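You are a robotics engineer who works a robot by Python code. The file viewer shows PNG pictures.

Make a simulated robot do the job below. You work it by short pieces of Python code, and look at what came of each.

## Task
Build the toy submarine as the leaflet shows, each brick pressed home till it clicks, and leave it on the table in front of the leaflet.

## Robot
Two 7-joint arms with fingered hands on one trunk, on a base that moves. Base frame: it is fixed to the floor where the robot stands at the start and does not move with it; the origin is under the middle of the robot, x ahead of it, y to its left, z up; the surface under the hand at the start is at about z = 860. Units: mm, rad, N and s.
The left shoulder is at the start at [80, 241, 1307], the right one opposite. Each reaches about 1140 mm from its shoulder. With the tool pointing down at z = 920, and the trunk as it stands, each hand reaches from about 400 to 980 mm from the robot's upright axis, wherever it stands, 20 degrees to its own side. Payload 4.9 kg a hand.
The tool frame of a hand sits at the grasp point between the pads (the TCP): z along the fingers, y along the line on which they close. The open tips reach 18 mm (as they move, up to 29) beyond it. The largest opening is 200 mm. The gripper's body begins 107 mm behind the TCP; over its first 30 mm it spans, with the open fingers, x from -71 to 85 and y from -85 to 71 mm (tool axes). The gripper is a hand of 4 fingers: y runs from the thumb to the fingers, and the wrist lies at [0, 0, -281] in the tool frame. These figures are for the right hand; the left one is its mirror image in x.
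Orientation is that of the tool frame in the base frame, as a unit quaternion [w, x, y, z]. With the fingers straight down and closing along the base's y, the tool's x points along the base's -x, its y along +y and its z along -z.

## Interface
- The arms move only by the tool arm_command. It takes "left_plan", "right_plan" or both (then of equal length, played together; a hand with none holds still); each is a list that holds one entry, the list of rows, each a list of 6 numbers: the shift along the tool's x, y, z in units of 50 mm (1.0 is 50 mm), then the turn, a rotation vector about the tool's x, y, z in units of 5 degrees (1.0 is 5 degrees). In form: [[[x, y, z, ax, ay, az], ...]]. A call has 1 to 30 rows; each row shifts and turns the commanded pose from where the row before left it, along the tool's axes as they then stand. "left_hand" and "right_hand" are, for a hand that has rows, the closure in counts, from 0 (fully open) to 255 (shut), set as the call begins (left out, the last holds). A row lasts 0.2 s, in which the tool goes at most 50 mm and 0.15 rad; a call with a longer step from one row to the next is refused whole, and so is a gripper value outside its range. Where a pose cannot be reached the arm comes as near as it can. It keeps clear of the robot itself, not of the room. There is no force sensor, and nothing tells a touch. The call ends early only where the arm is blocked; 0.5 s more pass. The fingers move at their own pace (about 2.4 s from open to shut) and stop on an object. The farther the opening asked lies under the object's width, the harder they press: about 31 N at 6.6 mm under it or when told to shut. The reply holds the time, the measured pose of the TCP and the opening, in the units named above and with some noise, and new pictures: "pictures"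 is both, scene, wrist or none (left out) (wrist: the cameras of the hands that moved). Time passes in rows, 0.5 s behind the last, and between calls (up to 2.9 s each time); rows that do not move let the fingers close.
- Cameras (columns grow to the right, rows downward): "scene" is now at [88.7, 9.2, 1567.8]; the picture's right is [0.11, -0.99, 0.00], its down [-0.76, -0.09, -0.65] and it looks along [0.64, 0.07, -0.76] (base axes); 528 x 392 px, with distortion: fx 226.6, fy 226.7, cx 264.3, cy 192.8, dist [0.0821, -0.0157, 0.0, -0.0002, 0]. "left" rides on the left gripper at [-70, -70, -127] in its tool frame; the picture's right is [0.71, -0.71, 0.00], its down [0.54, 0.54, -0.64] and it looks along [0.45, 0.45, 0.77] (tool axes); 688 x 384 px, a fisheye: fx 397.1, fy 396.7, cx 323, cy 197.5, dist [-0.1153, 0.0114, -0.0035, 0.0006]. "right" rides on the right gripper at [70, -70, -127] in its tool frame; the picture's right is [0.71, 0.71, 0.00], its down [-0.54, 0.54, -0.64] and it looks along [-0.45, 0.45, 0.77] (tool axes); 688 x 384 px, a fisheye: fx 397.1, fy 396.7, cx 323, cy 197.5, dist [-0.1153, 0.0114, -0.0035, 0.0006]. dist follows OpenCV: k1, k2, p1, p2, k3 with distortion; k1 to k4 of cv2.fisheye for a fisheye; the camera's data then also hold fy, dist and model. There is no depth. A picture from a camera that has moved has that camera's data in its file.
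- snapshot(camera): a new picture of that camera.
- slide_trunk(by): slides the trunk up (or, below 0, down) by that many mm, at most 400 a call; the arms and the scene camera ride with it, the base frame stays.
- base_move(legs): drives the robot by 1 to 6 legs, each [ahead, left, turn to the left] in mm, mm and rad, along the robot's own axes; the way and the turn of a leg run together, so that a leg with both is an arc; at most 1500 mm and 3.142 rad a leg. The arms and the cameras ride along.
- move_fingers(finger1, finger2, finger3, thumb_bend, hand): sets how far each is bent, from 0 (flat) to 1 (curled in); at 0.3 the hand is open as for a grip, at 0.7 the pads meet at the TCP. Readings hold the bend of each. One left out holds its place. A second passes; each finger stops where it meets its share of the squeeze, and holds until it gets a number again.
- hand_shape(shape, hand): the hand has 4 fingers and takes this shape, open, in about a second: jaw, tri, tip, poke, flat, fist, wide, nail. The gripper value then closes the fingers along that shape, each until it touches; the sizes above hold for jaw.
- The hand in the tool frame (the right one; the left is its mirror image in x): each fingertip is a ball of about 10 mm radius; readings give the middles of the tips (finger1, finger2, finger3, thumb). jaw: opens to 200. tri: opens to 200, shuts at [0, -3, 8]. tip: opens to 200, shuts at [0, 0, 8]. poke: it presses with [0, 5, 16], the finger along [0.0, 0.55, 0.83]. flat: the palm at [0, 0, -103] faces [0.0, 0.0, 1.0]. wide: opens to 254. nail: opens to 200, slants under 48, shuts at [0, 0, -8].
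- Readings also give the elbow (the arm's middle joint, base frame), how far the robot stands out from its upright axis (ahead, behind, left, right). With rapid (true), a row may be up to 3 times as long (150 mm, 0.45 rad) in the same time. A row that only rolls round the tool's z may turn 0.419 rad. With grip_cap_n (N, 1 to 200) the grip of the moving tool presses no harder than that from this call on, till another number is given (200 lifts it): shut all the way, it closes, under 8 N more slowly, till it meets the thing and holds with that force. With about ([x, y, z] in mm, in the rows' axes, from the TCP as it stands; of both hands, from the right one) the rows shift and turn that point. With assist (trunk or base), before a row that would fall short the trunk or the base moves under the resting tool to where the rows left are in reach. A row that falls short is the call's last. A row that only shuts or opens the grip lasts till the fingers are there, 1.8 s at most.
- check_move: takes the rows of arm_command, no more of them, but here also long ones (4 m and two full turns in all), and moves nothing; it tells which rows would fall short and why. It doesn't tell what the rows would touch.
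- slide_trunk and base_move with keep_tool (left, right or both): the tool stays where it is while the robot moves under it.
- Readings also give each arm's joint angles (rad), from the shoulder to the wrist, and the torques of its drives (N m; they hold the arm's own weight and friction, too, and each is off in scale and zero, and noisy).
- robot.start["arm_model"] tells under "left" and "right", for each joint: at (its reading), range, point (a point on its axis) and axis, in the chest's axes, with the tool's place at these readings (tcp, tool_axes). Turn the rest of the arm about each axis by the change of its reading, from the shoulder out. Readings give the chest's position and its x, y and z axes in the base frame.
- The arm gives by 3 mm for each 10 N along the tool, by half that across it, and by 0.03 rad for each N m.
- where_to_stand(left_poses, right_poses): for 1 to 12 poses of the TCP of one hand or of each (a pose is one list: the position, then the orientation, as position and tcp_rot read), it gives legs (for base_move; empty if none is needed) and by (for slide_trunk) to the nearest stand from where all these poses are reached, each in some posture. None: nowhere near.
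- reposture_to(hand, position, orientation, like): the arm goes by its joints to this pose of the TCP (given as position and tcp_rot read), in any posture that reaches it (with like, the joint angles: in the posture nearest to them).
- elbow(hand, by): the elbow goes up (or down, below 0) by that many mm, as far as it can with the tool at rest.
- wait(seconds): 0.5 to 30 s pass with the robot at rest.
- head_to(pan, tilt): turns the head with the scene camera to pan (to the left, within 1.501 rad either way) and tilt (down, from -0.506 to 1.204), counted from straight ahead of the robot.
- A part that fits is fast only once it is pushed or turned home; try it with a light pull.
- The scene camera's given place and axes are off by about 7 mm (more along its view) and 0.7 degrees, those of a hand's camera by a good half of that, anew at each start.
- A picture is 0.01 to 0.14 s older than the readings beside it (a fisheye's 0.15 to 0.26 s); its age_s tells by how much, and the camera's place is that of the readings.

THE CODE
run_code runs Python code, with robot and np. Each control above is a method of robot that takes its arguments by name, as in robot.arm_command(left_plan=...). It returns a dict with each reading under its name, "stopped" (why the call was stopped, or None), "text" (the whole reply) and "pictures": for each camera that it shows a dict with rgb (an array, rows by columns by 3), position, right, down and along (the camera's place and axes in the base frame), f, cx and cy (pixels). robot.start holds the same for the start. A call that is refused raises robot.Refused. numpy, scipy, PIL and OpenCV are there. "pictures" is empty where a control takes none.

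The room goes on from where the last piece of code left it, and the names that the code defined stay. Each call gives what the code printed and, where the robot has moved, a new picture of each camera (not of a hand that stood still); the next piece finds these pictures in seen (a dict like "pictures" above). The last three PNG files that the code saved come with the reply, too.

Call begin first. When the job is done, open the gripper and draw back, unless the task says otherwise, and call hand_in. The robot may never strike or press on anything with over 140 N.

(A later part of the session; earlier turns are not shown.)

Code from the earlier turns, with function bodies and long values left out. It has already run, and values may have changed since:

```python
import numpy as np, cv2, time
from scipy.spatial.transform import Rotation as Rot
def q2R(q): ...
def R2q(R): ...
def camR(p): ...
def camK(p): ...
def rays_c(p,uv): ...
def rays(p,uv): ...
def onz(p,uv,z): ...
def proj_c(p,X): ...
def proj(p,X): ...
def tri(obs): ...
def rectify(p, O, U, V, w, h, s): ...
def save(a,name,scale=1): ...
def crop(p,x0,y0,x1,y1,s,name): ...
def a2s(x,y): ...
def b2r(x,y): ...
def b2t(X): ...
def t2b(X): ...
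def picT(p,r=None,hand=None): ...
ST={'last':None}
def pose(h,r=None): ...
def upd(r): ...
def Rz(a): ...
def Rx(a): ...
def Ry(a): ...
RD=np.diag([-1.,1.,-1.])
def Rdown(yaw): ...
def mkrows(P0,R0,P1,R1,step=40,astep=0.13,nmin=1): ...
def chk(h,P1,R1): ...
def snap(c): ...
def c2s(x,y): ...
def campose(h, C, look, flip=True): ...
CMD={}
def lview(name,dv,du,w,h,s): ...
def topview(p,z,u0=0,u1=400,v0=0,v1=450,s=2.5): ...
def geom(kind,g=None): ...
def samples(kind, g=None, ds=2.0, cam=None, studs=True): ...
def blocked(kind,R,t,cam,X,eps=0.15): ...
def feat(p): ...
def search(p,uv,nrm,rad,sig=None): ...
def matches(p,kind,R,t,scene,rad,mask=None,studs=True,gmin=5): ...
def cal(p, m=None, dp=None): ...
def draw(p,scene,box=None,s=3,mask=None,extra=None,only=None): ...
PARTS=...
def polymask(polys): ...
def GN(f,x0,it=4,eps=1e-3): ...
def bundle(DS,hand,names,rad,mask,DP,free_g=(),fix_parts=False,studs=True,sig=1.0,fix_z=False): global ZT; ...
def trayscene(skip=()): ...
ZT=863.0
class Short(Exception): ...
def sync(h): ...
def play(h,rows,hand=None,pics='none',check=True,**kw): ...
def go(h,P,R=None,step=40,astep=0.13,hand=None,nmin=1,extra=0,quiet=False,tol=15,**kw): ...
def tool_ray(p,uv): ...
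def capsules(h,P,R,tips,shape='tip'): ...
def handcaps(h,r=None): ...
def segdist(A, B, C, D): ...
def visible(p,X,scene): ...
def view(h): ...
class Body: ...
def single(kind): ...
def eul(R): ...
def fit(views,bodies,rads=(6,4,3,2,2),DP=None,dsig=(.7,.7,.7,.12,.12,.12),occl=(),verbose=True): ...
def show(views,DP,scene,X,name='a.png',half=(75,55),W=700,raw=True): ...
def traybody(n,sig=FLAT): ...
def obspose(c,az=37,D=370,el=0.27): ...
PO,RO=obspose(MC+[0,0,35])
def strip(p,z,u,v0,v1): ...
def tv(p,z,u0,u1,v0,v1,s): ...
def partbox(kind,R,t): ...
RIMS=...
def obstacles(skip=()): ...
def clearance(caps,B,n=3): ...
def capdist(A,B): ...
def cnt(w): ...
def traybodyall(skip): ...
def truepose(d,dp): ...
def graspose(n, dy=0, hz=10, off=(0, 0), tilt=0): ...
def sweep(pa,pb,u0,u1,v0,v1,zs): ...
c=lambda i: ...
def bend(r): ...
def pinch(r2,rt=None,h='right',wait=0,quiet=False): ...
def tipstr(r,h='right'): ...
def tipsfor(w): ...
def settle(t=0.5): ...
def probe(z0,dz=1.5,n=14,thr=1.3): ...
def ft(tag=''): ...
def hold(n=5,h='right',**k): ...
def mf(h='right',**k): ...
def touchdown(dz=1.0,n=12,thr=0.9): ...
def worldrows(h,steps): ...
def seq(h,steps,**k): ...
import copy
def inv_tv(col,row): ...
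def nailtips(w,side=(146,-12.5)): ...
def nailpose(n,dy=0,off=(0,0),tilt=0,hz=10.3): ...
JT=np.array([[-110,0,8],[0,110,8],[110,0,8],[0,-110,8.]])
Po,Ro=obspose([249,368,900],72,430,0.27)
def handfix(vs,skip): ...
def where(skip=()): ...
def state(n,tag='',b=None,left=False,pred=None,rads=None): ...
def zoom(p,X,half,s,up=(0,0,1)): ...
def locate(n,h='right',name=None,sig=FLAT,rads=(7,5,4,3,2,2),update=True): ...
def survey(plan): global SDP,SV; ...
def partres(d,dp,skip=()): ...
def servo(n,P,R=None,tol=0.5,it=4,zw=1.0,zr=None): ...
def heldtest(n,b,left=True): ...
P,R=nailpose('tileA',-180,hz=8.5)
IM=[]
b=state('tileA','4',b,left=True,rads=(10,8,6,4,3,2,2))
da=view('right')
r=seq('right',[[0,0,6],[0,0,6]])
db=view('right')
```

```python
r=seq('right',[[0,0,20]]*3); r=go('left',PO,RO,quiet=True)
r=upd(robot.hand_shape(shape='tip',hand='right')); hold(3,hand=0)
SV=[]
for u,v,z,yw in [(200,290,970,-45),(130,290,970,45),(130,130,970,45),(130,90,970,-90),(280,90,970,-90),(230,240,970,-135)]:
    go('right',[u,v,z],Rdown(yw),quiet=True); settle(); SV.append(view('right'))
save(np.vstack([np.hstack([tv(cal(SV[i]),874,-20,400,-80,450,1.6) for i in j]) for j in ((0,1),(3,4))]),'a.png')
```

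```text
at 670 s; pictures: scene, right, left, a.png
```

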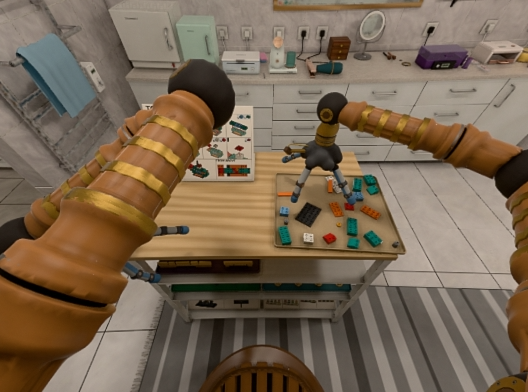

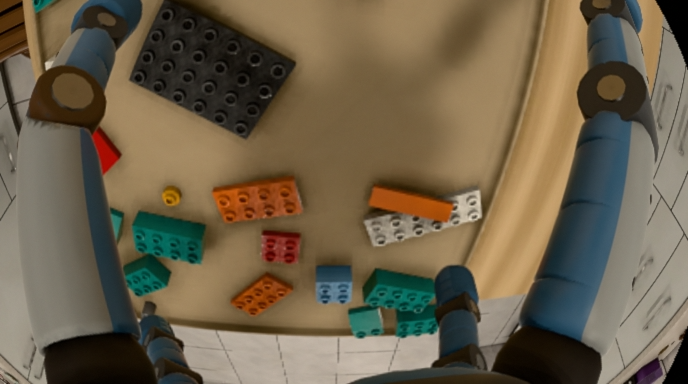

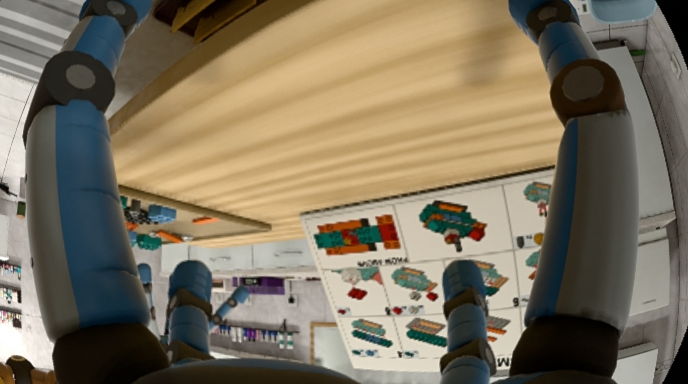

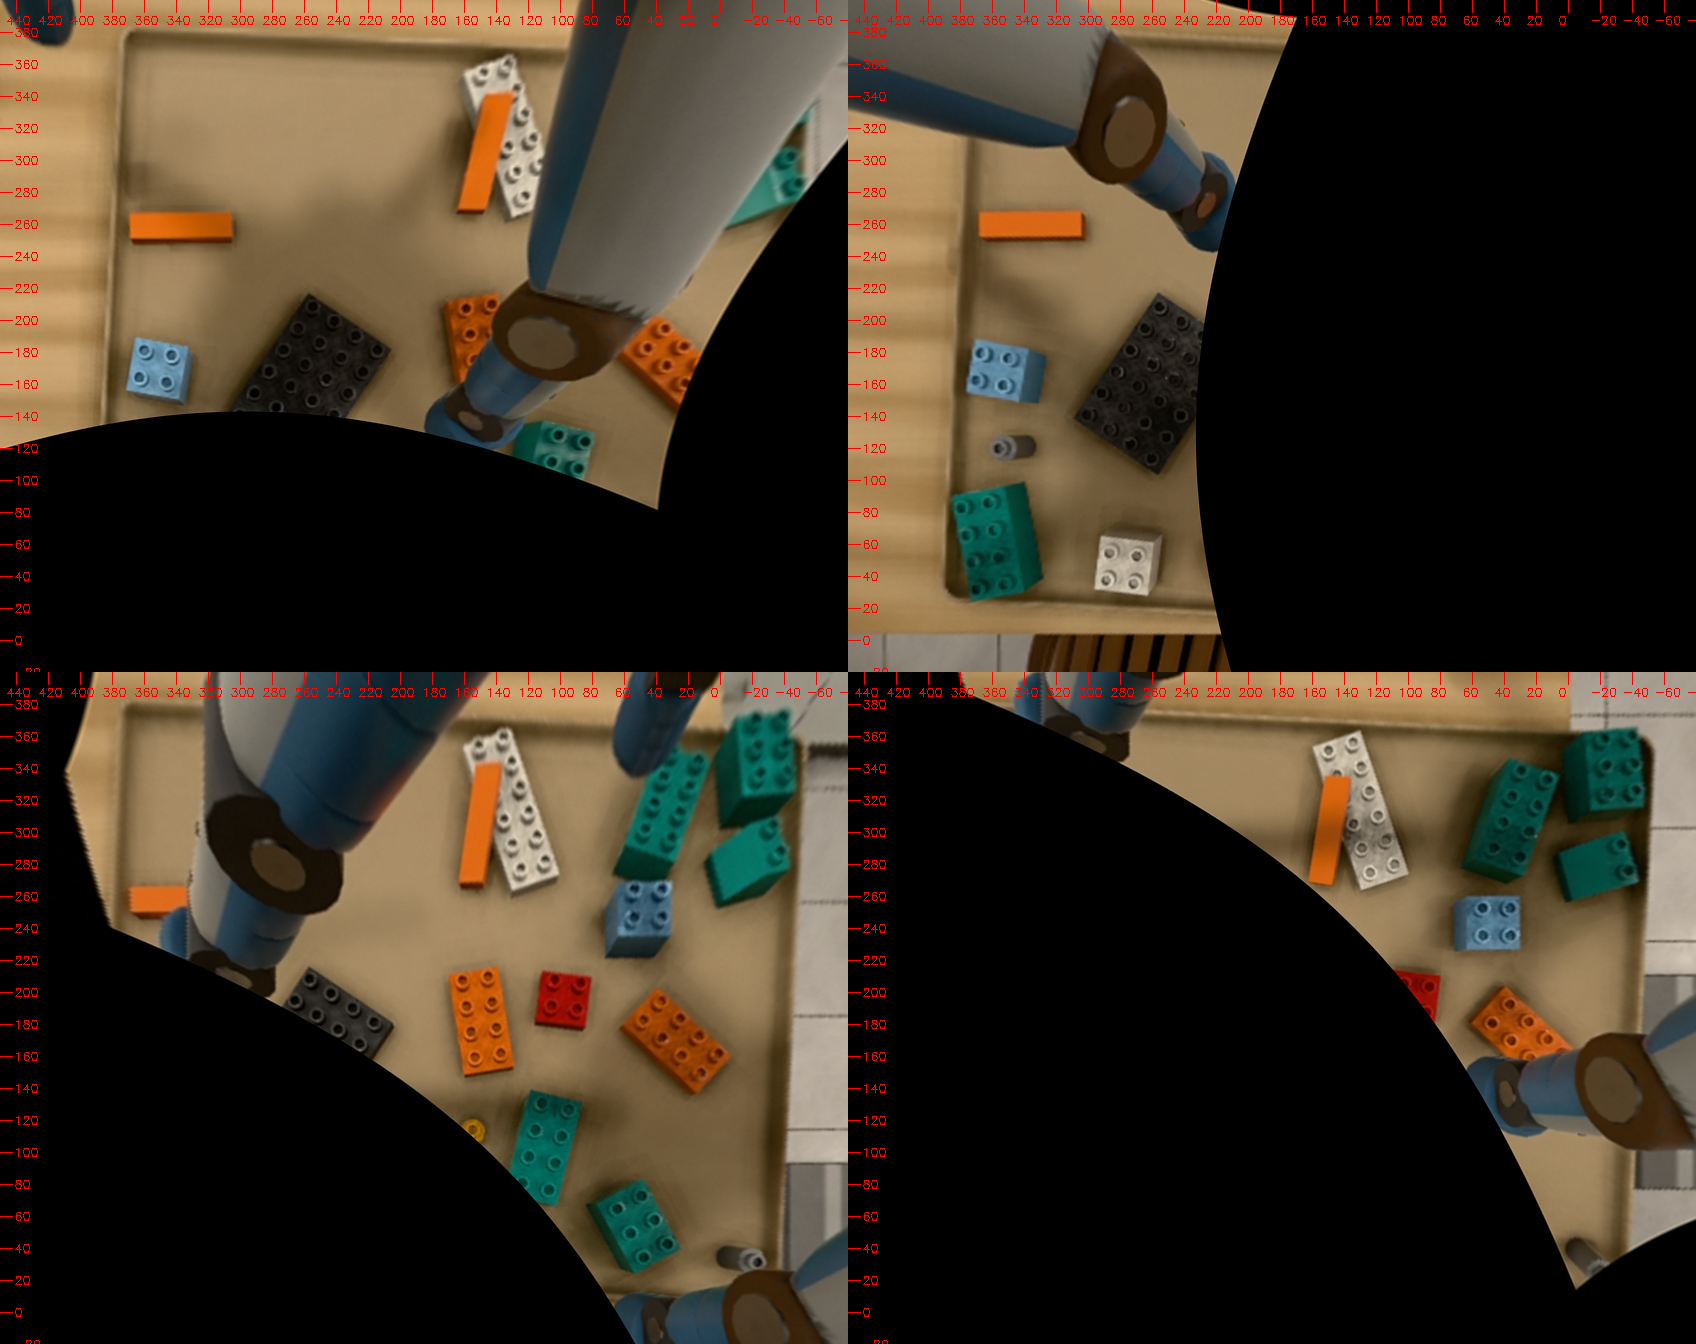

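```python
src=r'''
def rigid2(A,B):
    A=np.array(A,float);B=np.array(B,float); a=A-A.mean(0); b=B-B.mean(0)
    th=np.arctan2((a[:,0]*b[:,1]-a[:,1]*b[:,0]).sum(),(a*b).sum()); M=Rz(np.degrees(th))[:2,:2]
    return np.degrees(th),B.mean(0)-M@A.mean(0)
def shiftmap(th,t):
    M=Rz(th)
    for n in PARTS:
        x=M[:2,:2]@PARTS[n][1:3]+t; PARTS[n][1:]=[x[0],x[1],PARTS[n][3]+th]
    for n in list(RIMS):
        if n[:3]=='rim': R,c,hs=RIMS[n]; RIMS[n]=(M@R,M@c+[t[0],t[1],0],hs)
def refit(SV,rads=(12,10,8,6,4,3,2,2),DP=None,quiet=False):
    old=copy.deepcopy(PARTS); bs=[traybody(n,(8,8,.02,.02,.02,8)) for n in PARTS]
    DP=fit(SV,bs,rads,verbose=False,DP=DP)
    for b in bs:
        PARTS[b.name][1:]=[b.t[0],b.t[1],eul(b.R)[2] if b.name[:4] not in ('grey','yell') else 0.]
        d=np.array(PARTS[b.name][1:])-old[b.name][1:]
        if not quiet or np.abs(d).max()>0.6: print(b.name,np.array(PARTS[b.name][1:]),d)
    return DP
def shots(plan):
    SV=[]
    for u,v,z,yw in plan:
        go('right',[u,v,z],Rdown(yw),quiet=True); settle(); SV.append(view('right'))
    return SV
'''
open('h15.py','w').write(src); exec(src)
for n in list(RIMS):
    if n[:3]=='rim': R_,c,hs=RIMS[n]; RIMS[n]=(R_,np.array([c[0],c[1],867.3]),np.array([hs[0],hs[1],7.3]))
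MAP0=copy.deepcopy(PARTS); RIMS0=dict(RIMS)
th,t=rigid2([PARTS[n][1:3] for n in ('orA','t23B','t24A','blueA')],[(182,150),(334,-20),(62,356),(168,350)]); print(th,t); shiftmap(th,t)
PARTS['tileA'][1:]=[259,337,90]
SDP=refit(SV)
save(draw(cal(SV[5],dp=SDP[5]),trayscene(),s=2),'a.png')
```

```text
-3.1572729332035694 [-11.56 -33.01]
tileA [260.31 337.96  90.63] [1.31 0.96 0.63]
orA [183.45 149.13   9.26] [ 0.72 -0.6   0.33]
orB [170.97  25.75  47.28] [ 1.08 -0.91  0.28]
rplate [197.17  96.99  -7.06] [ 0.98 -0.11  0.02]
yellow [113.4  154.64   0.  ] [ 0.56 -0.31  3.16]
blueA [166.4  349.29 -10.34] [-0.11 -0.43  0.2 ]
greyA [120.39 345.43   0.  ] [-0.38 -0.01  3.16]
white [ 50.78 274.09  -6.77] [-0.15 -0.64  0.21]
rslope [ 55.32 201.36  27.16] [ 0.23 -0.91  0.36]
tslA [ 35.71 125.55  63.99] [ 0.57 -1.08  0.4 ]
t24B [100.74 112.82 -13.97] [ 0.73 -0.94  0.28]
t23A [54.08 56.11 28.59] [ 0.96 -0.99  0.3 ]
greyB [ 33.2  -11.07   0.  ] [ 1.41 -0.82  3.16]
blueB [242.61  52.89   0.4 ] [ 1.06 -0.37  0.39]
t24C [305.65  38.93 -19.35] [ 1.25 -0.3  -0.13]
tslB [277.85 -14.35 106.05] [ 1.34 -0.45  0.1 ]
t23B [334.41 -19.26   4.63] [ 1.38 -0.31 -0.39]
wplate [315.67 130.    18.76] [ 1.01 -0.35  0.13]
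black [160.37 257.96 -33.96] [ 4.28 -3.25  0.05]
t24A [ 63.52 354.75  10.75] [-0.2  -0.75  0.24]
at 670 s; pictures: a.png
```

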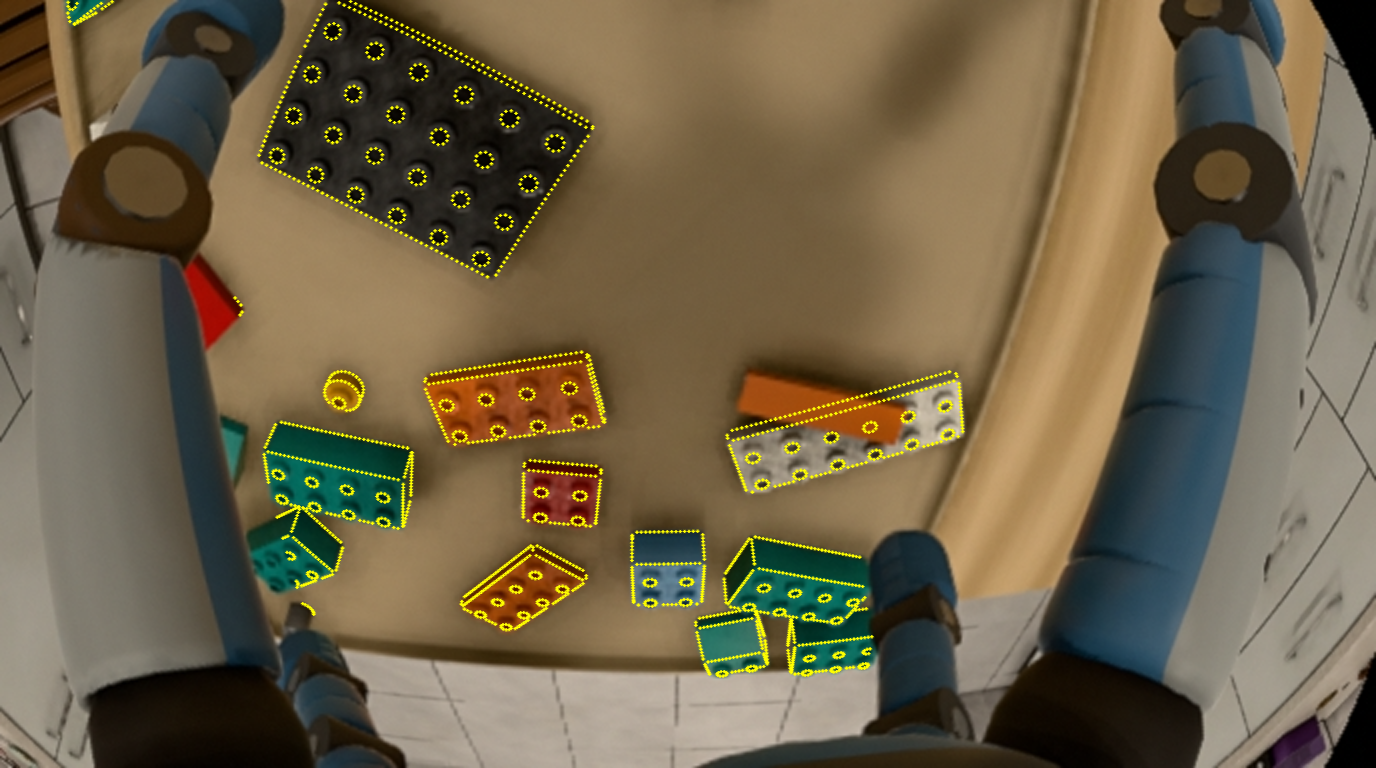

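```python
r=go('right',[192,-80,960],Rdown(-90)@Ry(10))
r=mf(finger1=0.,finger3=0.,finger2=0.3,thumb_bend=0.3); settle(1); ft()
R=CMD['right'][1]; tp=np.array(ST['last']['right_fingertips'])
Pg=lambda v:np.array([192,v,871.5])-R@[0,0,8]
print(clearance(capsules('right',Pg(-75),R,tp),obstacles()),clearance(capsules('right',Pg(-62),R,tp),obstacles()))
r=go('right',Pg(-75)+[0,0,20]); settle(); Pt,Rt=where(); e=Pt-CMD['right'][0]; print(e)
r=go('right',Pg(-75)-e,step=8); settle(); Pt,Rt=where(); e=Pt-CMD['right'][0]; print(e,Pt+tp@Rt.T)
r=go('right',Pg(-10)-e,step=3); settle(); print(r['right_joint torques'])
da=view('right')
r=go('right',Pg(-25)-e,step=8); r=go('right',Pg(-25)+[0,0,80])
```

```text
right at [193.88 -80.4  959.9 ] err [ 1.88 -0.4  -0.1 ] aerr [ 0.06  0.05 -0.22] w 199.5
 674.1 fingers 163.6 [0.08, 0.3, 0.0, 0.3] [[138.7, 0.3, -10.0], [0.5, 109.8, 8.1], [-142.1, -0.5, -11.0], [0.3, -109.7, 8.1]]
[(11.7, 'rimR', 'f2'), (27.1, 'orB', 'f1'), (28.4, 't23B', 'f2')] [(-1.3, 'rimR', 'f2'), (16.1, 't23B', 'f2'), (25.6, 'tslB', 'f2')]
right at [193.24 -73.36 899.1 ] err [ 1.24  3.03 -0.28] aerr [-0.23  0.26 -0.36] w 163.6
[1.52 2.96 0.21]
right at [190.32 -76.93 878.4 ] err [-0.16  2.41 -0.76] aerr [-0.13  0.19 -0.37] w 163.6
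[-0.88  1.85 -0.65] [[ 191.22   57.54  911.69]
 [ 299.38  -76.63  870.25]
 [ 187.78 -219.41  865.47]
 [  79.89  -74.85  870.94]]
right at [192.95 -13.46 877.7 ] err [ 0.08 -0.22 -2.33] aerr [-0.29  0.16 -0.37] w 163.6
[-0.05, 21.33, 17.44, 2.95, 1.1, 0.76, -0.08]
right at [193.43 -28.79 876.3 ] err [ 0.55 -0.55 -3.73] aerr [-0.13  0.19 -0.37] w 163.5
right at [193.91 -26.68 955.  ] err [ 1.91 -0.3  -4.38] aerr [-0.29  0.16 -0.37] w 163.5
at 684 s; pictures: scene, right
```

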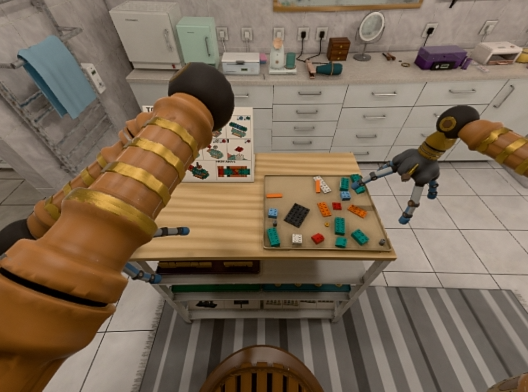

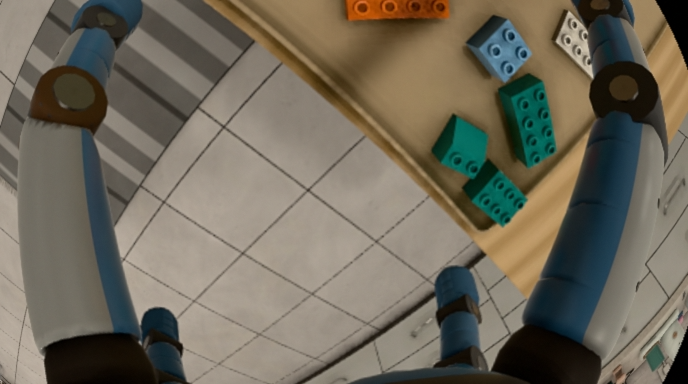

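```python
PLAN6=[(280,120,960,-90),(130,120,960,-90),(130,170,960,45),(130,330,960,45),(200,330,960,-45),(250,280,960,-135)]
SV=shots(PLAN6)
ref=('orA','t23B','t24A','blueA','t23A')
th,t=rigid2([PARTS[n][1:3] for n in ref],[MAP0[n][1:3] for n in ref]); shiftmap(th,t)
# rigid search first
best=None
for dv in (-6,-3,0,3):
    B=traybodyall([]); B.t=B.t+[0,dv,0]; B.sig=np.array([10,10,.02,.02,.02,3]); DPv=fit(SV[:3],[B],(12,10,8,6,4,3),verbose=False); print(dv,B.t,eul(B.R))
```

```text
-6 [194.39 208.49 865.5 ] [ 0.   -0.   -0.61]
-3 [194.4  208.51 865.5 ] [ 0.   -0.   -0.61]
0 [194.4  208.51 865.5 ] [ 0.   -0.   -0.61]
3 [194.39 208.52 865.5 ] [ 0.   -0.   -0.61]
at 702 s; pictures: scene, right
```

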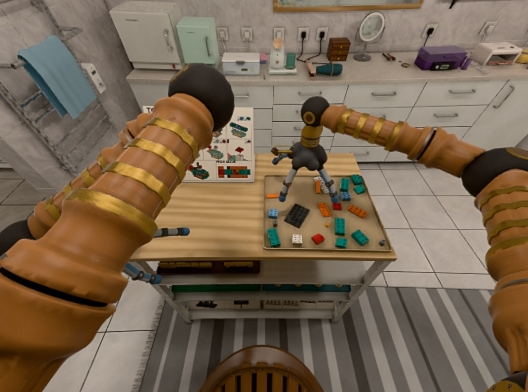

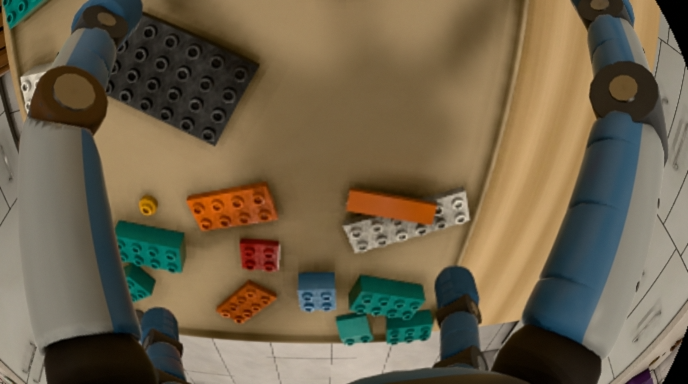

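```python
M=Rz(-0.61)[:2,:2]; shiftmap(-0.61,np.array([194.4,208.5])-M@[190,210]); SDP=refit(SV,quiet=True)
r=go('right',[250,330,960],Rdown(-88)); r=upd(robot.hand_shape(shape='nail',hand='right')); hold(15,hand=cnt(26))
r=go('left',Po,Ro,quiet=True)
P,R=nailpose('tileA',-180,hz=8.5); print(PARTS['tileA'],clearance(capsules('right',P,R,nailtips(27,(130,0))),obstacles(['tileA'])))
r=go('right',P+[0,0,20],R); servo('tileA',P+[0,0,3],R,tol=0.8,zw=0.5,it=6)
touchdown(dz=1.0,thr=0.6); settle(); IM=[]; b=state('tileA','down',left=True)
r=seq('right',[[0,0,0]]*4+[[0,0,4],[0,0,8],[0,0,4]],hand=255,grip_cap_n=5); ft(); settle(); ft()
dr,dl=view('right'),view('left'); c=pose('right')[0]
save(np.hstack([zoom(cal(dr),c,(45,35),8),zoom(cal(dl),c,(45,35),8)]),'a.png')
```

```text
rplate [203.85 139.31  -4.61] [-0.22 -0.82  0.1 ]
yellow [117.86 193.59   0.  ] [-0.14 -0.71 -2.35]
greyA [117.12 384.34   0.  ] [-0.04 -0.87 -2.35]
greyB [44.43 24.48  0.  ] [-0.24 -0.95 -2.35]
right at [252.93 332.47 955.2 ] err [ 2.93  2.47 -4.8 ] aerr [-0.35  0.09 -0.17] w 163.5
['tile', np.float64(257.0959301452432), np.float64(382.9066850655048), np.float64(92.92685961777393)] [(7.9, 'blueA', 'th'), (24.7, 'rimL', 'f2'), (46.8, 'rimF', 'f2')]
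right at [258.46 383.25 881.3 ] err [ 1.36  0.34 -4.7 ] aerr [-0.48  0.31 -0.27] w 27.0
servo 5 true-P [-0.65  0.71  0.39] [1.39, 23.3, 17.04, 1.06] misfit {}
touchdown after 4.0 dT [0.33 0.71 0.88 0.49]
down part [256.97 383.27   0.39] [-0.22  0.01 93.01] in tool [0.88 1.84 0.87] tips [-0.6 23.2 -8.1] [ -0.8 -22.8  -8.3] side 145.3 ball h [9.28 9.67] J [22.27, 15.91]
 723.1 nail 4.2 [0.18, 0.75, 0.14, 0.65] [[127.7, 0.0, -0.1], [0.1, 10.7, -10.3], [-132.8, 0.1, -1.9], [-0.6, -9.2, -10.1]]
 723.6 nail 4.2 [0.22, 0.75, 0.18, 0.65] [[122.1, -0.5, 2.8], [0.1, 10.7, -10.3], [-126.2, -0.1, 1.2], [-0.6, -9.2, -10.1]]
at 724 s; pictures: scene, right, left, a.png
```

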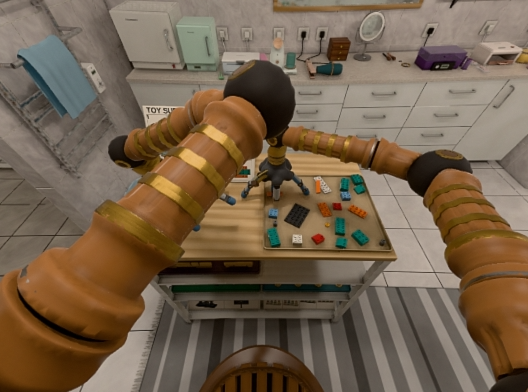

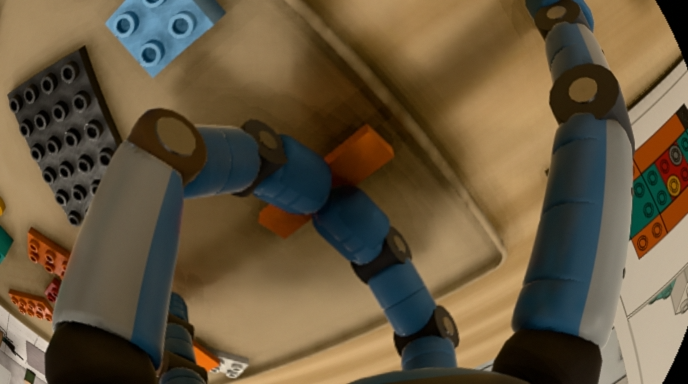

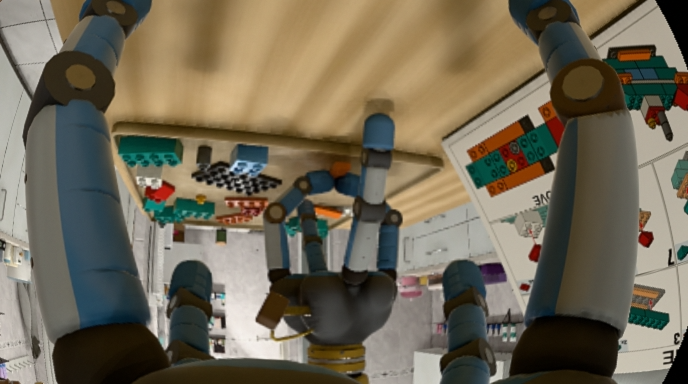

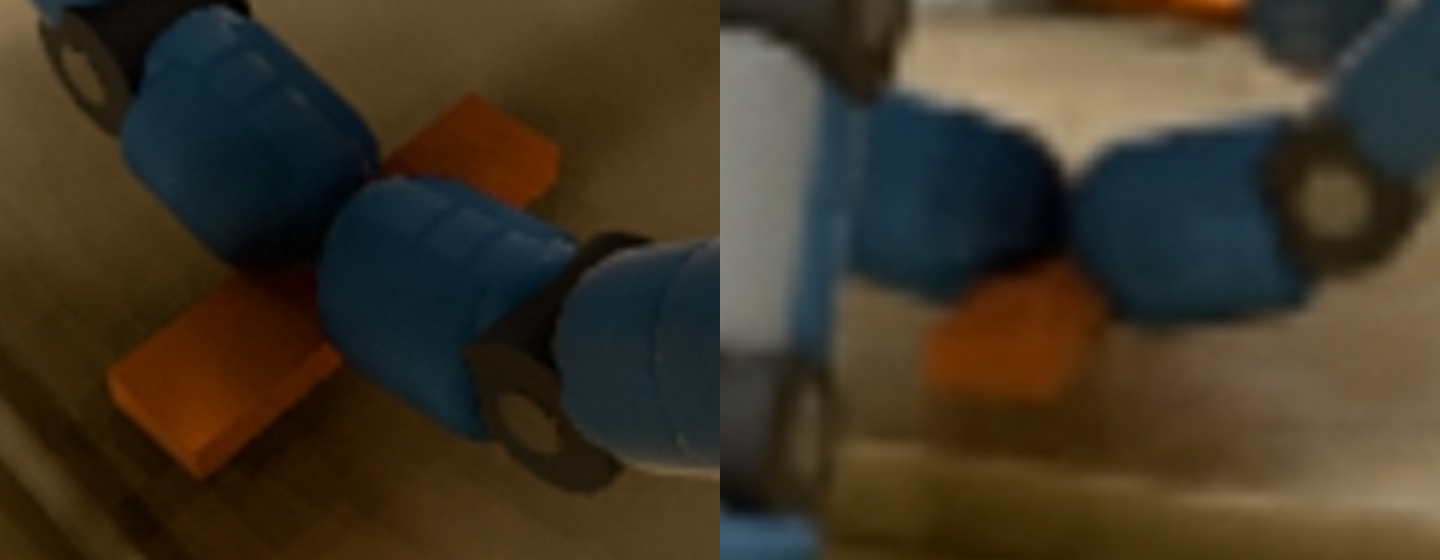

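```python
r=seq('right',[[0,0,3]]); r=mf(finger1=0.,finger3=0.); settle(3); ft()
IM=[]; b=state('tileA','held',b,left=True,pred=(np.array([0.9,0.5,1.]),b.grip[1]))
vs,DPv,_=ST['st']; show(vs,DPv,b.scene(),b.t,'a.png',half=(45,30))
```

```text
728.1 fingers 110.3 [0.2, 0.75, 0.2, 0.65] [[124.7, -0.4, 0.5], [0.2, 9.4, -8.8], [-124.7, 0.4, 0.7], [-0.1, -8.1, -8.7]]
held part [257.81 383.32  15.62] [ 1.58  0.64 92.84] in tool [-0.13  1.17  2.92] tips [ 0.2  9.4 -8.8] [-0.1 -8.1 -8.7] side 124.7 ball h [27.28 27.3 ] J [23.61, 17.16]
at 728 s; pictures: scene, right, a.png
```

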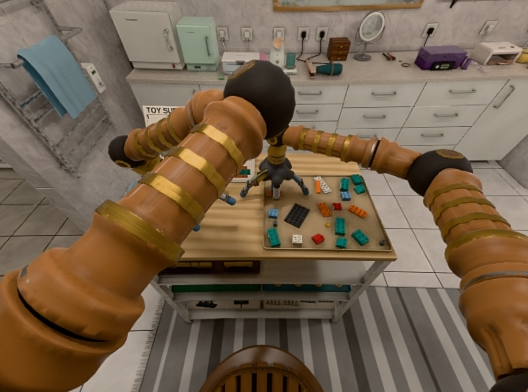

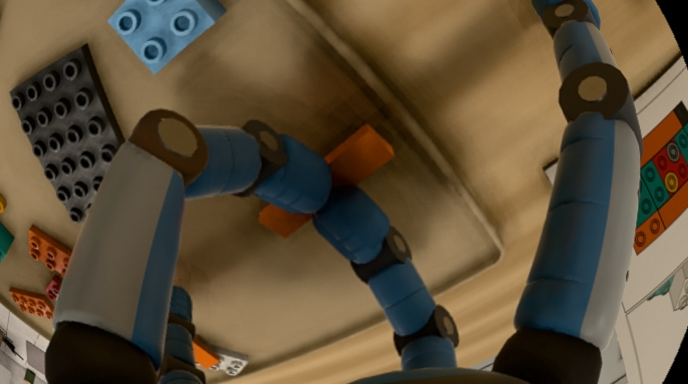

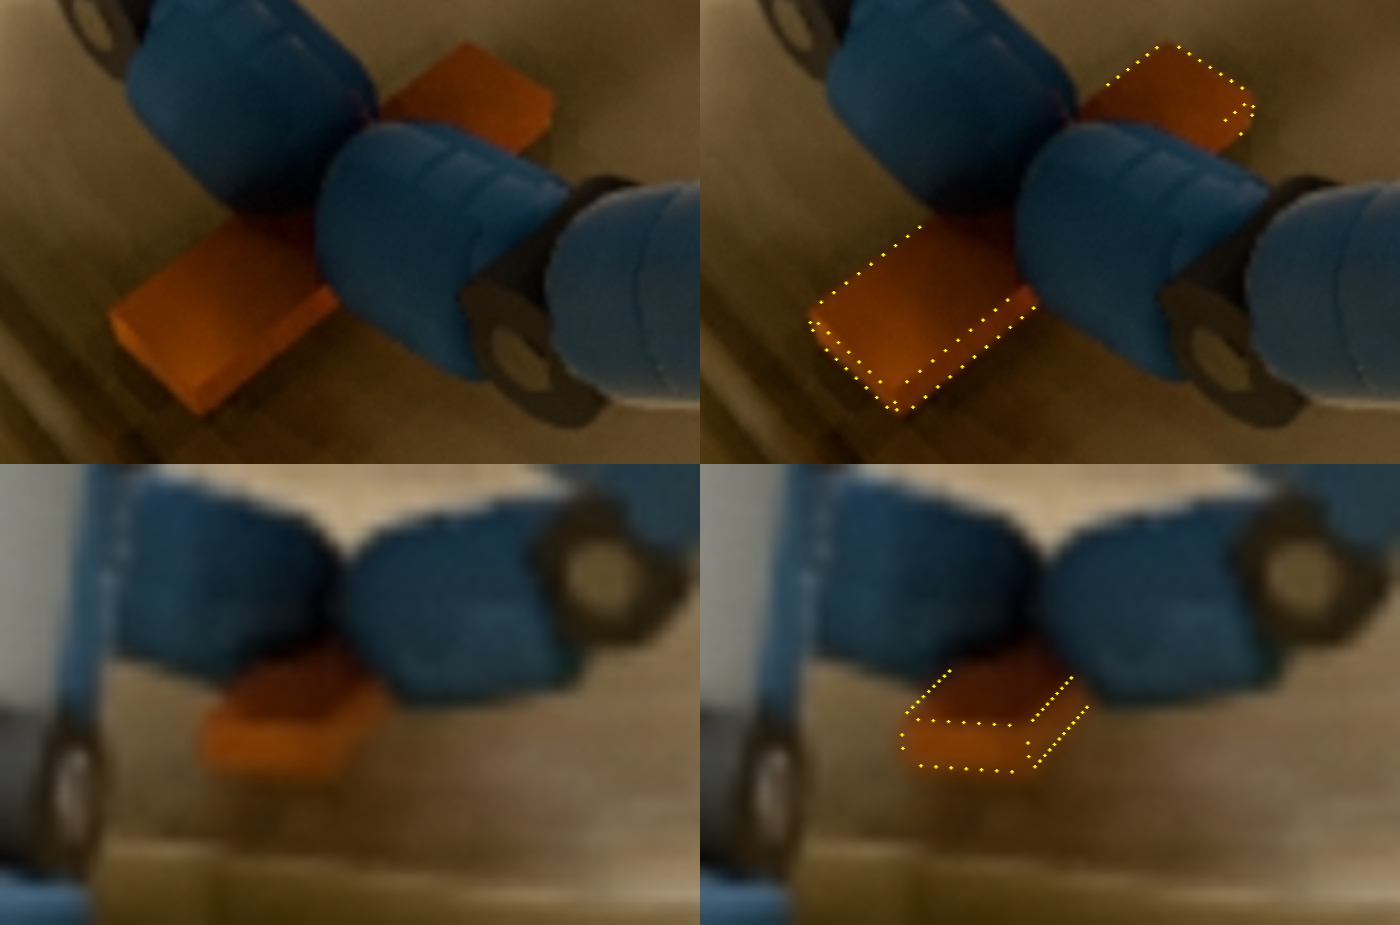

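```python
src=r'''
TGT={'black':('black',0,0,0,0),'tileR':('tile',0,-24,6.4,0),'tileL':('tile',0,24,6.4,0),'hullR':('b24',-32,0,6.4,0),'hullF':('b24',32,0,6.4,0),
 't23R':('b23',-56,0,25.6,0),'blueR':('b22',-16,0,25.6,0),'blueF':('b22',16,0,25.6,0),'t23F':('b23',56,0,25.6,0),
 'orR':('p24',-80,0,44.8,90),'deck':('p26',-16,0,44.8,0),'orF':('p24',48,0,44.8,90),
 'slR':('slope',-48,0,51.2,180),'top':('b24',0,0,51.2,0),'slF':('slope',48,0,51.2,0),'fin':('slope',-80,0,51.2,0),
 'tower':('b22',0,0,70.4,0),'lid':('p22',0,0,89.6,0),'lamp':('rp',8,8,96,0),'per1':('rb',-8,-8,96,0),'per2':('rb',-8,-8,115.2,0)}
def tlocal(n): k,x,y,z,a=TGT[n]; return (k,Rz(a),np.array([x,y,z],float))
def modelbody(sig=(5,5,.02,.02,.02,5),names=None):
    return Body([tlocal(n) for n in (names or MOD['built'])],MOD['R'],MOD['t'],sig,'model')
def modelboxes(skip=()):
    return {'M'+n:partbox(k,MOD['R']@Rl,MOD['t']+MOD['R']@tl) for n in MOD['built'] if n not in skip for k,Rl,tl in [tlocal(n)]}
def rel(b,tn):
    k,Rl,tl=tlocal(tn); t=(b.t-MOD['t'])@MOD['R']-tl; e=eul(MOD['R'].T@b.R@Rl.T)
    sym={'slope':360,'b22':90,'p22':90}.get(k,180)
    if k in('rb','rp'): e[2]=0
    else:
        # tilt about the model's axes, turn modulo the part's symmetry
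        e[2]=(e[2]+sym/2)%sym-sym/2
    zb=MOD['R'].T@b.R[:,2]; e[0]=-np.degrees(np.arcsin(zb[1])); e[1]=np.degrees(np.arcsin(zb[0]))
    return t,e
def measure(tn,b=None,grip=None,left=True,name=None,tray=None,psig=(3,3,3,4,4,4),rads=(6,5,4,3,2,2),msig=(5,5,.02,.02,.02,5),quiet=False,half=(60,42)):
    # model, hand and one loose part (held, if grip is given) from both hand cameras
    vs=[view('right')]+([view('left')] if left else []); tray=MOD.get('tray',False) if tray is None else tray
    M=modelbody(msig); others=[traybodyall([])] if tray else []
    occ=[]
    if grip is not None:
        P0,R0=vs[0]['tcp']; occ=[(TGT[tn][0],R0@grip[1],P0+R0@grip[0])]
    elif b is not None: occ=b.scene()
    DPv=fit(vs,[M]+others,(8,6,4,3,2),occl=occ,verbose=False); Pt,Rt=truepose(vs[0],DPv[0])
    if grip is not None: b=Body(single(TGT[tn][0]),Rt@grip[1],Pt+Rt@grip[0],psig,tn)
    elif b is not None: b=Body(b.parts,b.R,b.t,psig,tn)
    if b is not None: DPv=fit(vs,[b,M]+others,rads,DP=DPv,verbose=not quiet)
    Pt,Rt=truepose(vs[0],DPv[0]); mv=np.r_[(M.t-MOD['t'])[:2],eul(M.R)[2]-eul(MOD['R'])[2]]; MOD['R'],MOD['t']=M.R,M.t
    ST['m']=dict(vs=vs,DP=DPv,b=b,M=M,P=Pt,R=Rt); r=ST['last']
    if b is not None:
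        b.grip=((b.t-Pt)@Rt,Rt.T@b.R); t,e=rel(b,tn)
        print('%s off'%tn,t,'ang',e,'| in tool',b.grip[0],'| model moved',mv,'| J',r['right_joint torques'][1:3],'cmd z-true %.1f'%(CMD['right'][0][2]-Pt[2]))
    else: print('model moved',mv,'hand',Pt)
    if name: show(vs,DPv,M.scene()+(b.scene() if b is not None else []),b.t if b is not None else M.t,name,half=half)
    return b
def correct(b,tn,dz,gain=1.0,rot=(1,1,1),off=(0,0),step=8,zonly=False):
    # move the hand so that the held part comes dz over its seat
    t,e=rel(b,tn); d=MOD['R']@(np.array([off[0],off[1],dz])-t)*gain
    D=MOD['R']@Rot.from_rotvec(-np.radians(e*np.array(rot))).as_matrix()@MOD['R'].T
    P,R=CMD['right']; c=b.t-ST['m']['P']+P
    return go('right',c+d+D@(P-c),D@R,step=step,quiet=True)
def aimpose(tn,grip,dz,flip=False):
    k,Rl,tl=tlocal(tn); Rp=MOD['R']@Rl@(Rz(180) if flip is True else Rz(flip or 0)); R=Rp@grip[1].T
    return MOD['t']+MOD['R']@(tl+[0,0,dz])-R@grip[0],R
'''
open('h16.py','w').write(src); exec(src)
for i in range(3):
    r=mf(finger1=0.,finger3=0.); settle(2); ft()
k,u,v,y=PARTS.pop('black'); PARTS.pop('tileA'); MOD=dict(R=Rz(y),t=np.array([u,v,ZT]),built=['black'],tray=True)
grip=b.grip
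for fl in (False,True):
    P,R=aimpose('tileR',grip,4.5,fl); print(P,eul(R@RD.T),clearance(capsules('right',P,R,np.array(ST['last']['right_fingertips'])),obstacles()))
```

```text
731.0 fingers 115.9 [0.16, 0.75, 0.16, 0.65] [[130.0, 0.1, -3.1], [0.2, 9.4, -8.8], [-130.1, 0.2, -2.4], [-0.1, -8.1, -8.7]]
 733.9 fingers 122.4 [0.11, 0.75, 0.1, 0.65] [[137.4, -0.1, -8.6], [0.2, 9.4, -8.8], [-139.6, 0.3, -8.7], [-0.1, -8.1, -8.7]]
 736.8 fingers 126.1 [0.0, 0.75, 0.11, 0.65] [[141.0, -0.6, -10.5], [0.2, 9.4, -8.8], [-139.0, 0.3, -8.8], [-0.1, -8.1, -8.7]]
[148.78 279.64 879.3 ] [  1.19   0.44 148.42] [(4.5, 'rimN', 'f3'), (6.4, 't24A', 'f3'), (12.3, 'white', 'f3')]
[147.32 277.65 879.3 ] [  1.19   0.44 -31.58] [(6.5, 'rimN', 'f1'), (8.8, 't24A', 'f1'), (11.8, 'white', 'f1')]
at 737 s; pictures: scene, right
```

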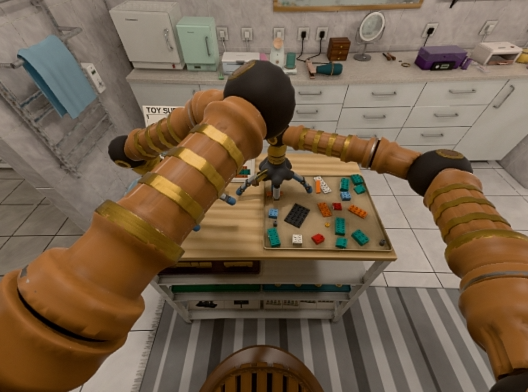

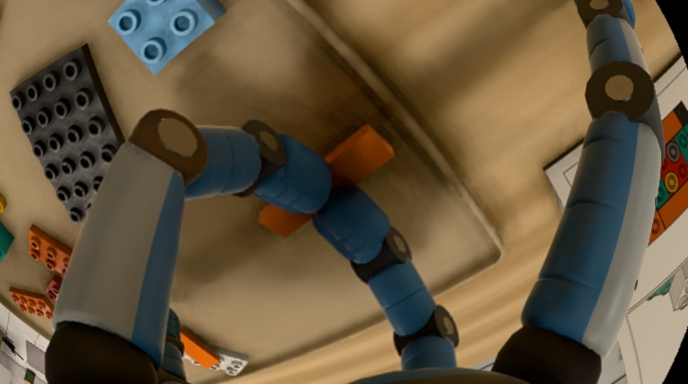

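```python
def bestobs(c,RCs,azs,Ds=(330,350,370,390,410,430),el=0.27,minc=25):
    for D in Ds:
        for az in azs:
            Po,Ro=obspose(c,az,D,el); C=capsules('left',Po,Ro,JT)
            d=min(capdist(C,RC) for RC in RCs); cl=clearance(C,obstacles(),1)[0][0]; zl=min(x[1][2] for x in C)
            if d>minc and cl>15 and zl>885 and 'every row' in chk('left',Po,Ro): print('obs',az,D,round(d),cl,round(zl)); return Po,Ro
    raise Exception('no pose')
P,R=aimpose('tileR',grip,14,True); tp=np.array(ST['last']['right_fingertips'])
r=go('right',CMD['right'][0]+[0,0,45],step=15); r=go('right',P+[0,0,40],R,step=20,astep=0.08); r=go('right',P+[0,0,3],step=10)
Po,Ro=bestobs([147,278,900],[capsules('right',P+[0,0,dz],R,tp) for dz in (-14,20,60)],(80,72,88))
r=go('left',Po,Ro); settle()
b=measure('tileR',grip=grip,name='a.png')
```

```text
right at [256.83 382.74 931.  ] err [ 3.88 -0.13 -2.75] aerr [-0.13  0.22 -0.2 ] w 126.1
right at [149.32 277.72 925.5 ] err [ 2.    0.06 -3.3 ] aerr [-0.23  0.04 -0.18] w 126.1
right at [150.16 278.89 887.5 ] err [ 2.83  1.24 -4.3 ] aerr [-0.22  0.16 -0.34] w 126.1
obs 88 350 30 80.7 893
left at [142.46 465.31 942.8 ] err [ 1.88  3.42 -1.07] aerr [ 0.66 -0.19 -0.22] w 199.9
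fit {('r0', 'tileR'): (51, 0.44), ('r0', 'model'): (194, 0.35), ('r0', 'tray'): (997, 0.2), ('l1', 'tileR'): (45, 0.28), ('l1', 'model'): (291, 0.28), ('l1', 'tray'): (1350, 0.36)}
tileR off [ 2.    1.54 12.63] ang [-0.23  0.12 -0.1 ] | in tool [1.63 2.35 2.94] | model moved [-0.06 -0.01  0.05] | J [19.59, 17.13] cmd z-true 4.4
at 744 s; pictures: scene, right, left, a.png
```

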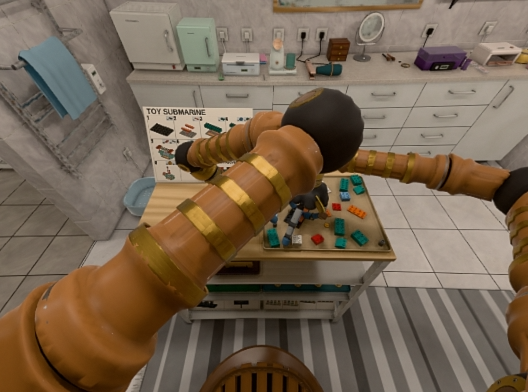

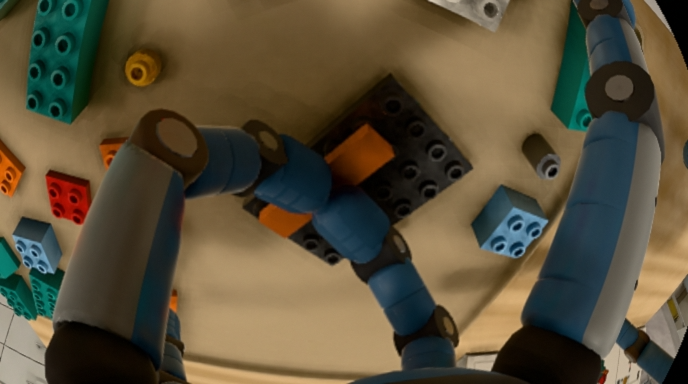

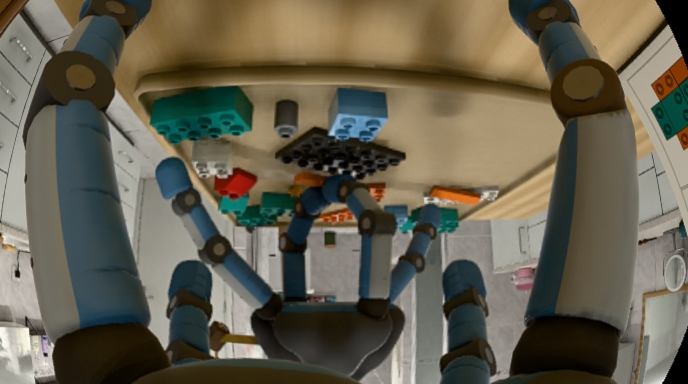

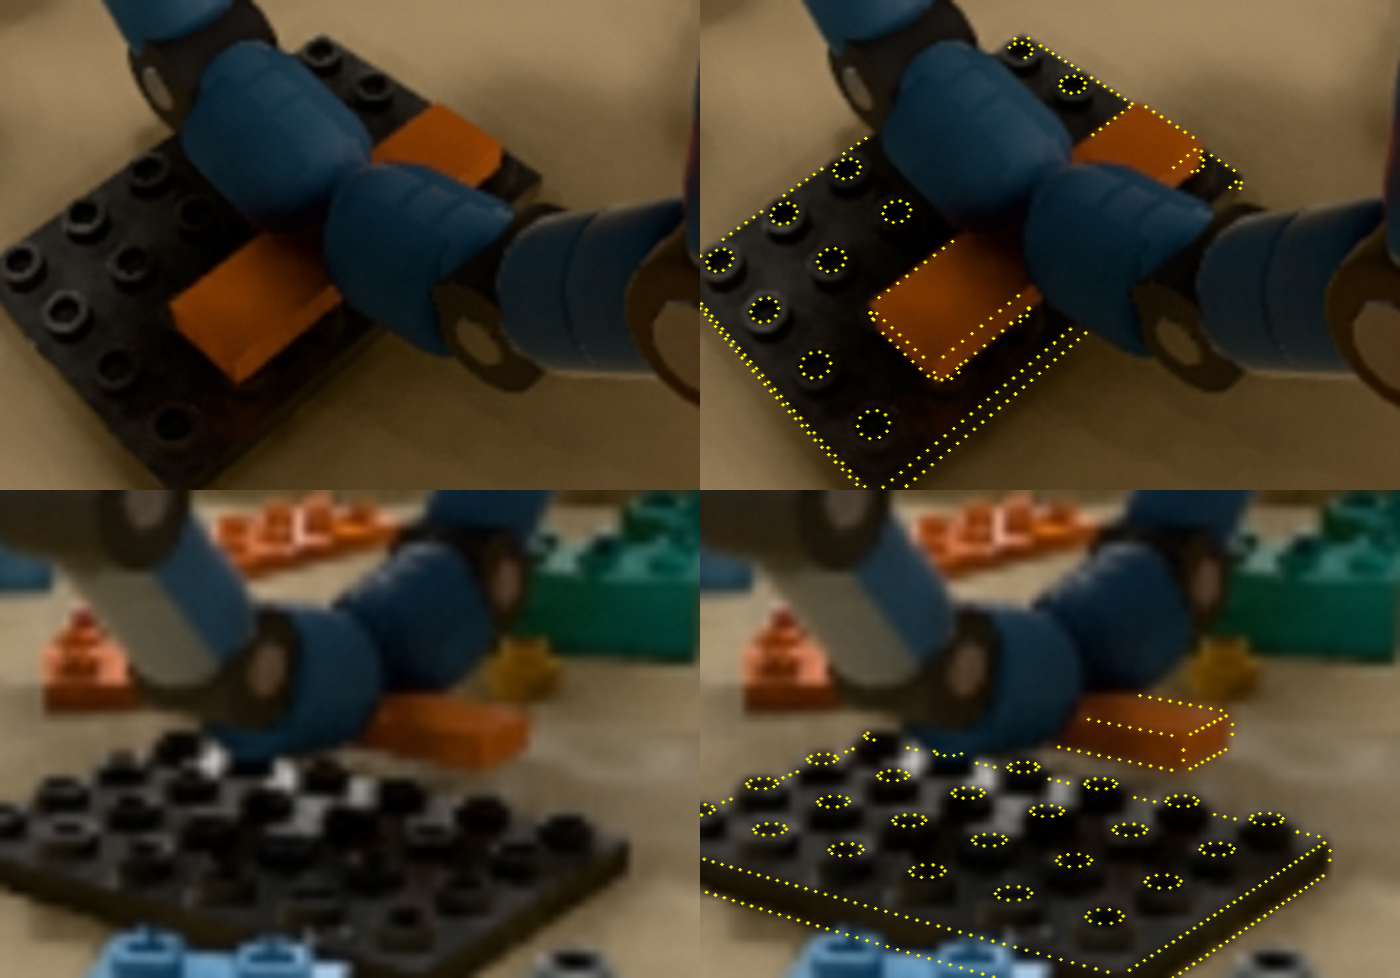

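```python
for d in (vs[0],ST['m']['vs'][0],ST['m']['vs'][1],dr):
    P0,R0=d['tcp']; print((d['position']-P0)@R0,d['along']@R0,d['age_s'])
print(ST['m']['DP'])
for d,bb in ((vs[0],ST['st'][2]),(ST['m']['vs'][0],b)):
    pass
d=ST['m']['vs'][0]; p=cal(d,dp=ST['m']['DP'][0])
save(np.hstack([draw(p,b.scene(),(240,100,420,260),4.5),draw(cal(vs[0],dp=DPv[0]),ST['st'][2].scene(),(240,100,420,260),4.5)]),'a.png')
```

```text
[  69.22  -69.47 -127.1 ] [-0.46  0.46  0.77] 0.198
[  71.02  -68.45 -127.26] [-0.46  0.46  0.77] 0.188
[ -70.71  -69.6  -126.23] [0.45 0.45 0.77] 0.245
[  69.91  -68.96 -127.41] [-0.46  0.46  0.77] 0.2
[[ 1.01 -1.12 -0.29  0.    0.09  0.08]
 [-0.37 -0.61  1.09 -0.07 -0.17  0.08]]
at 744 s; pictures: a.png
```

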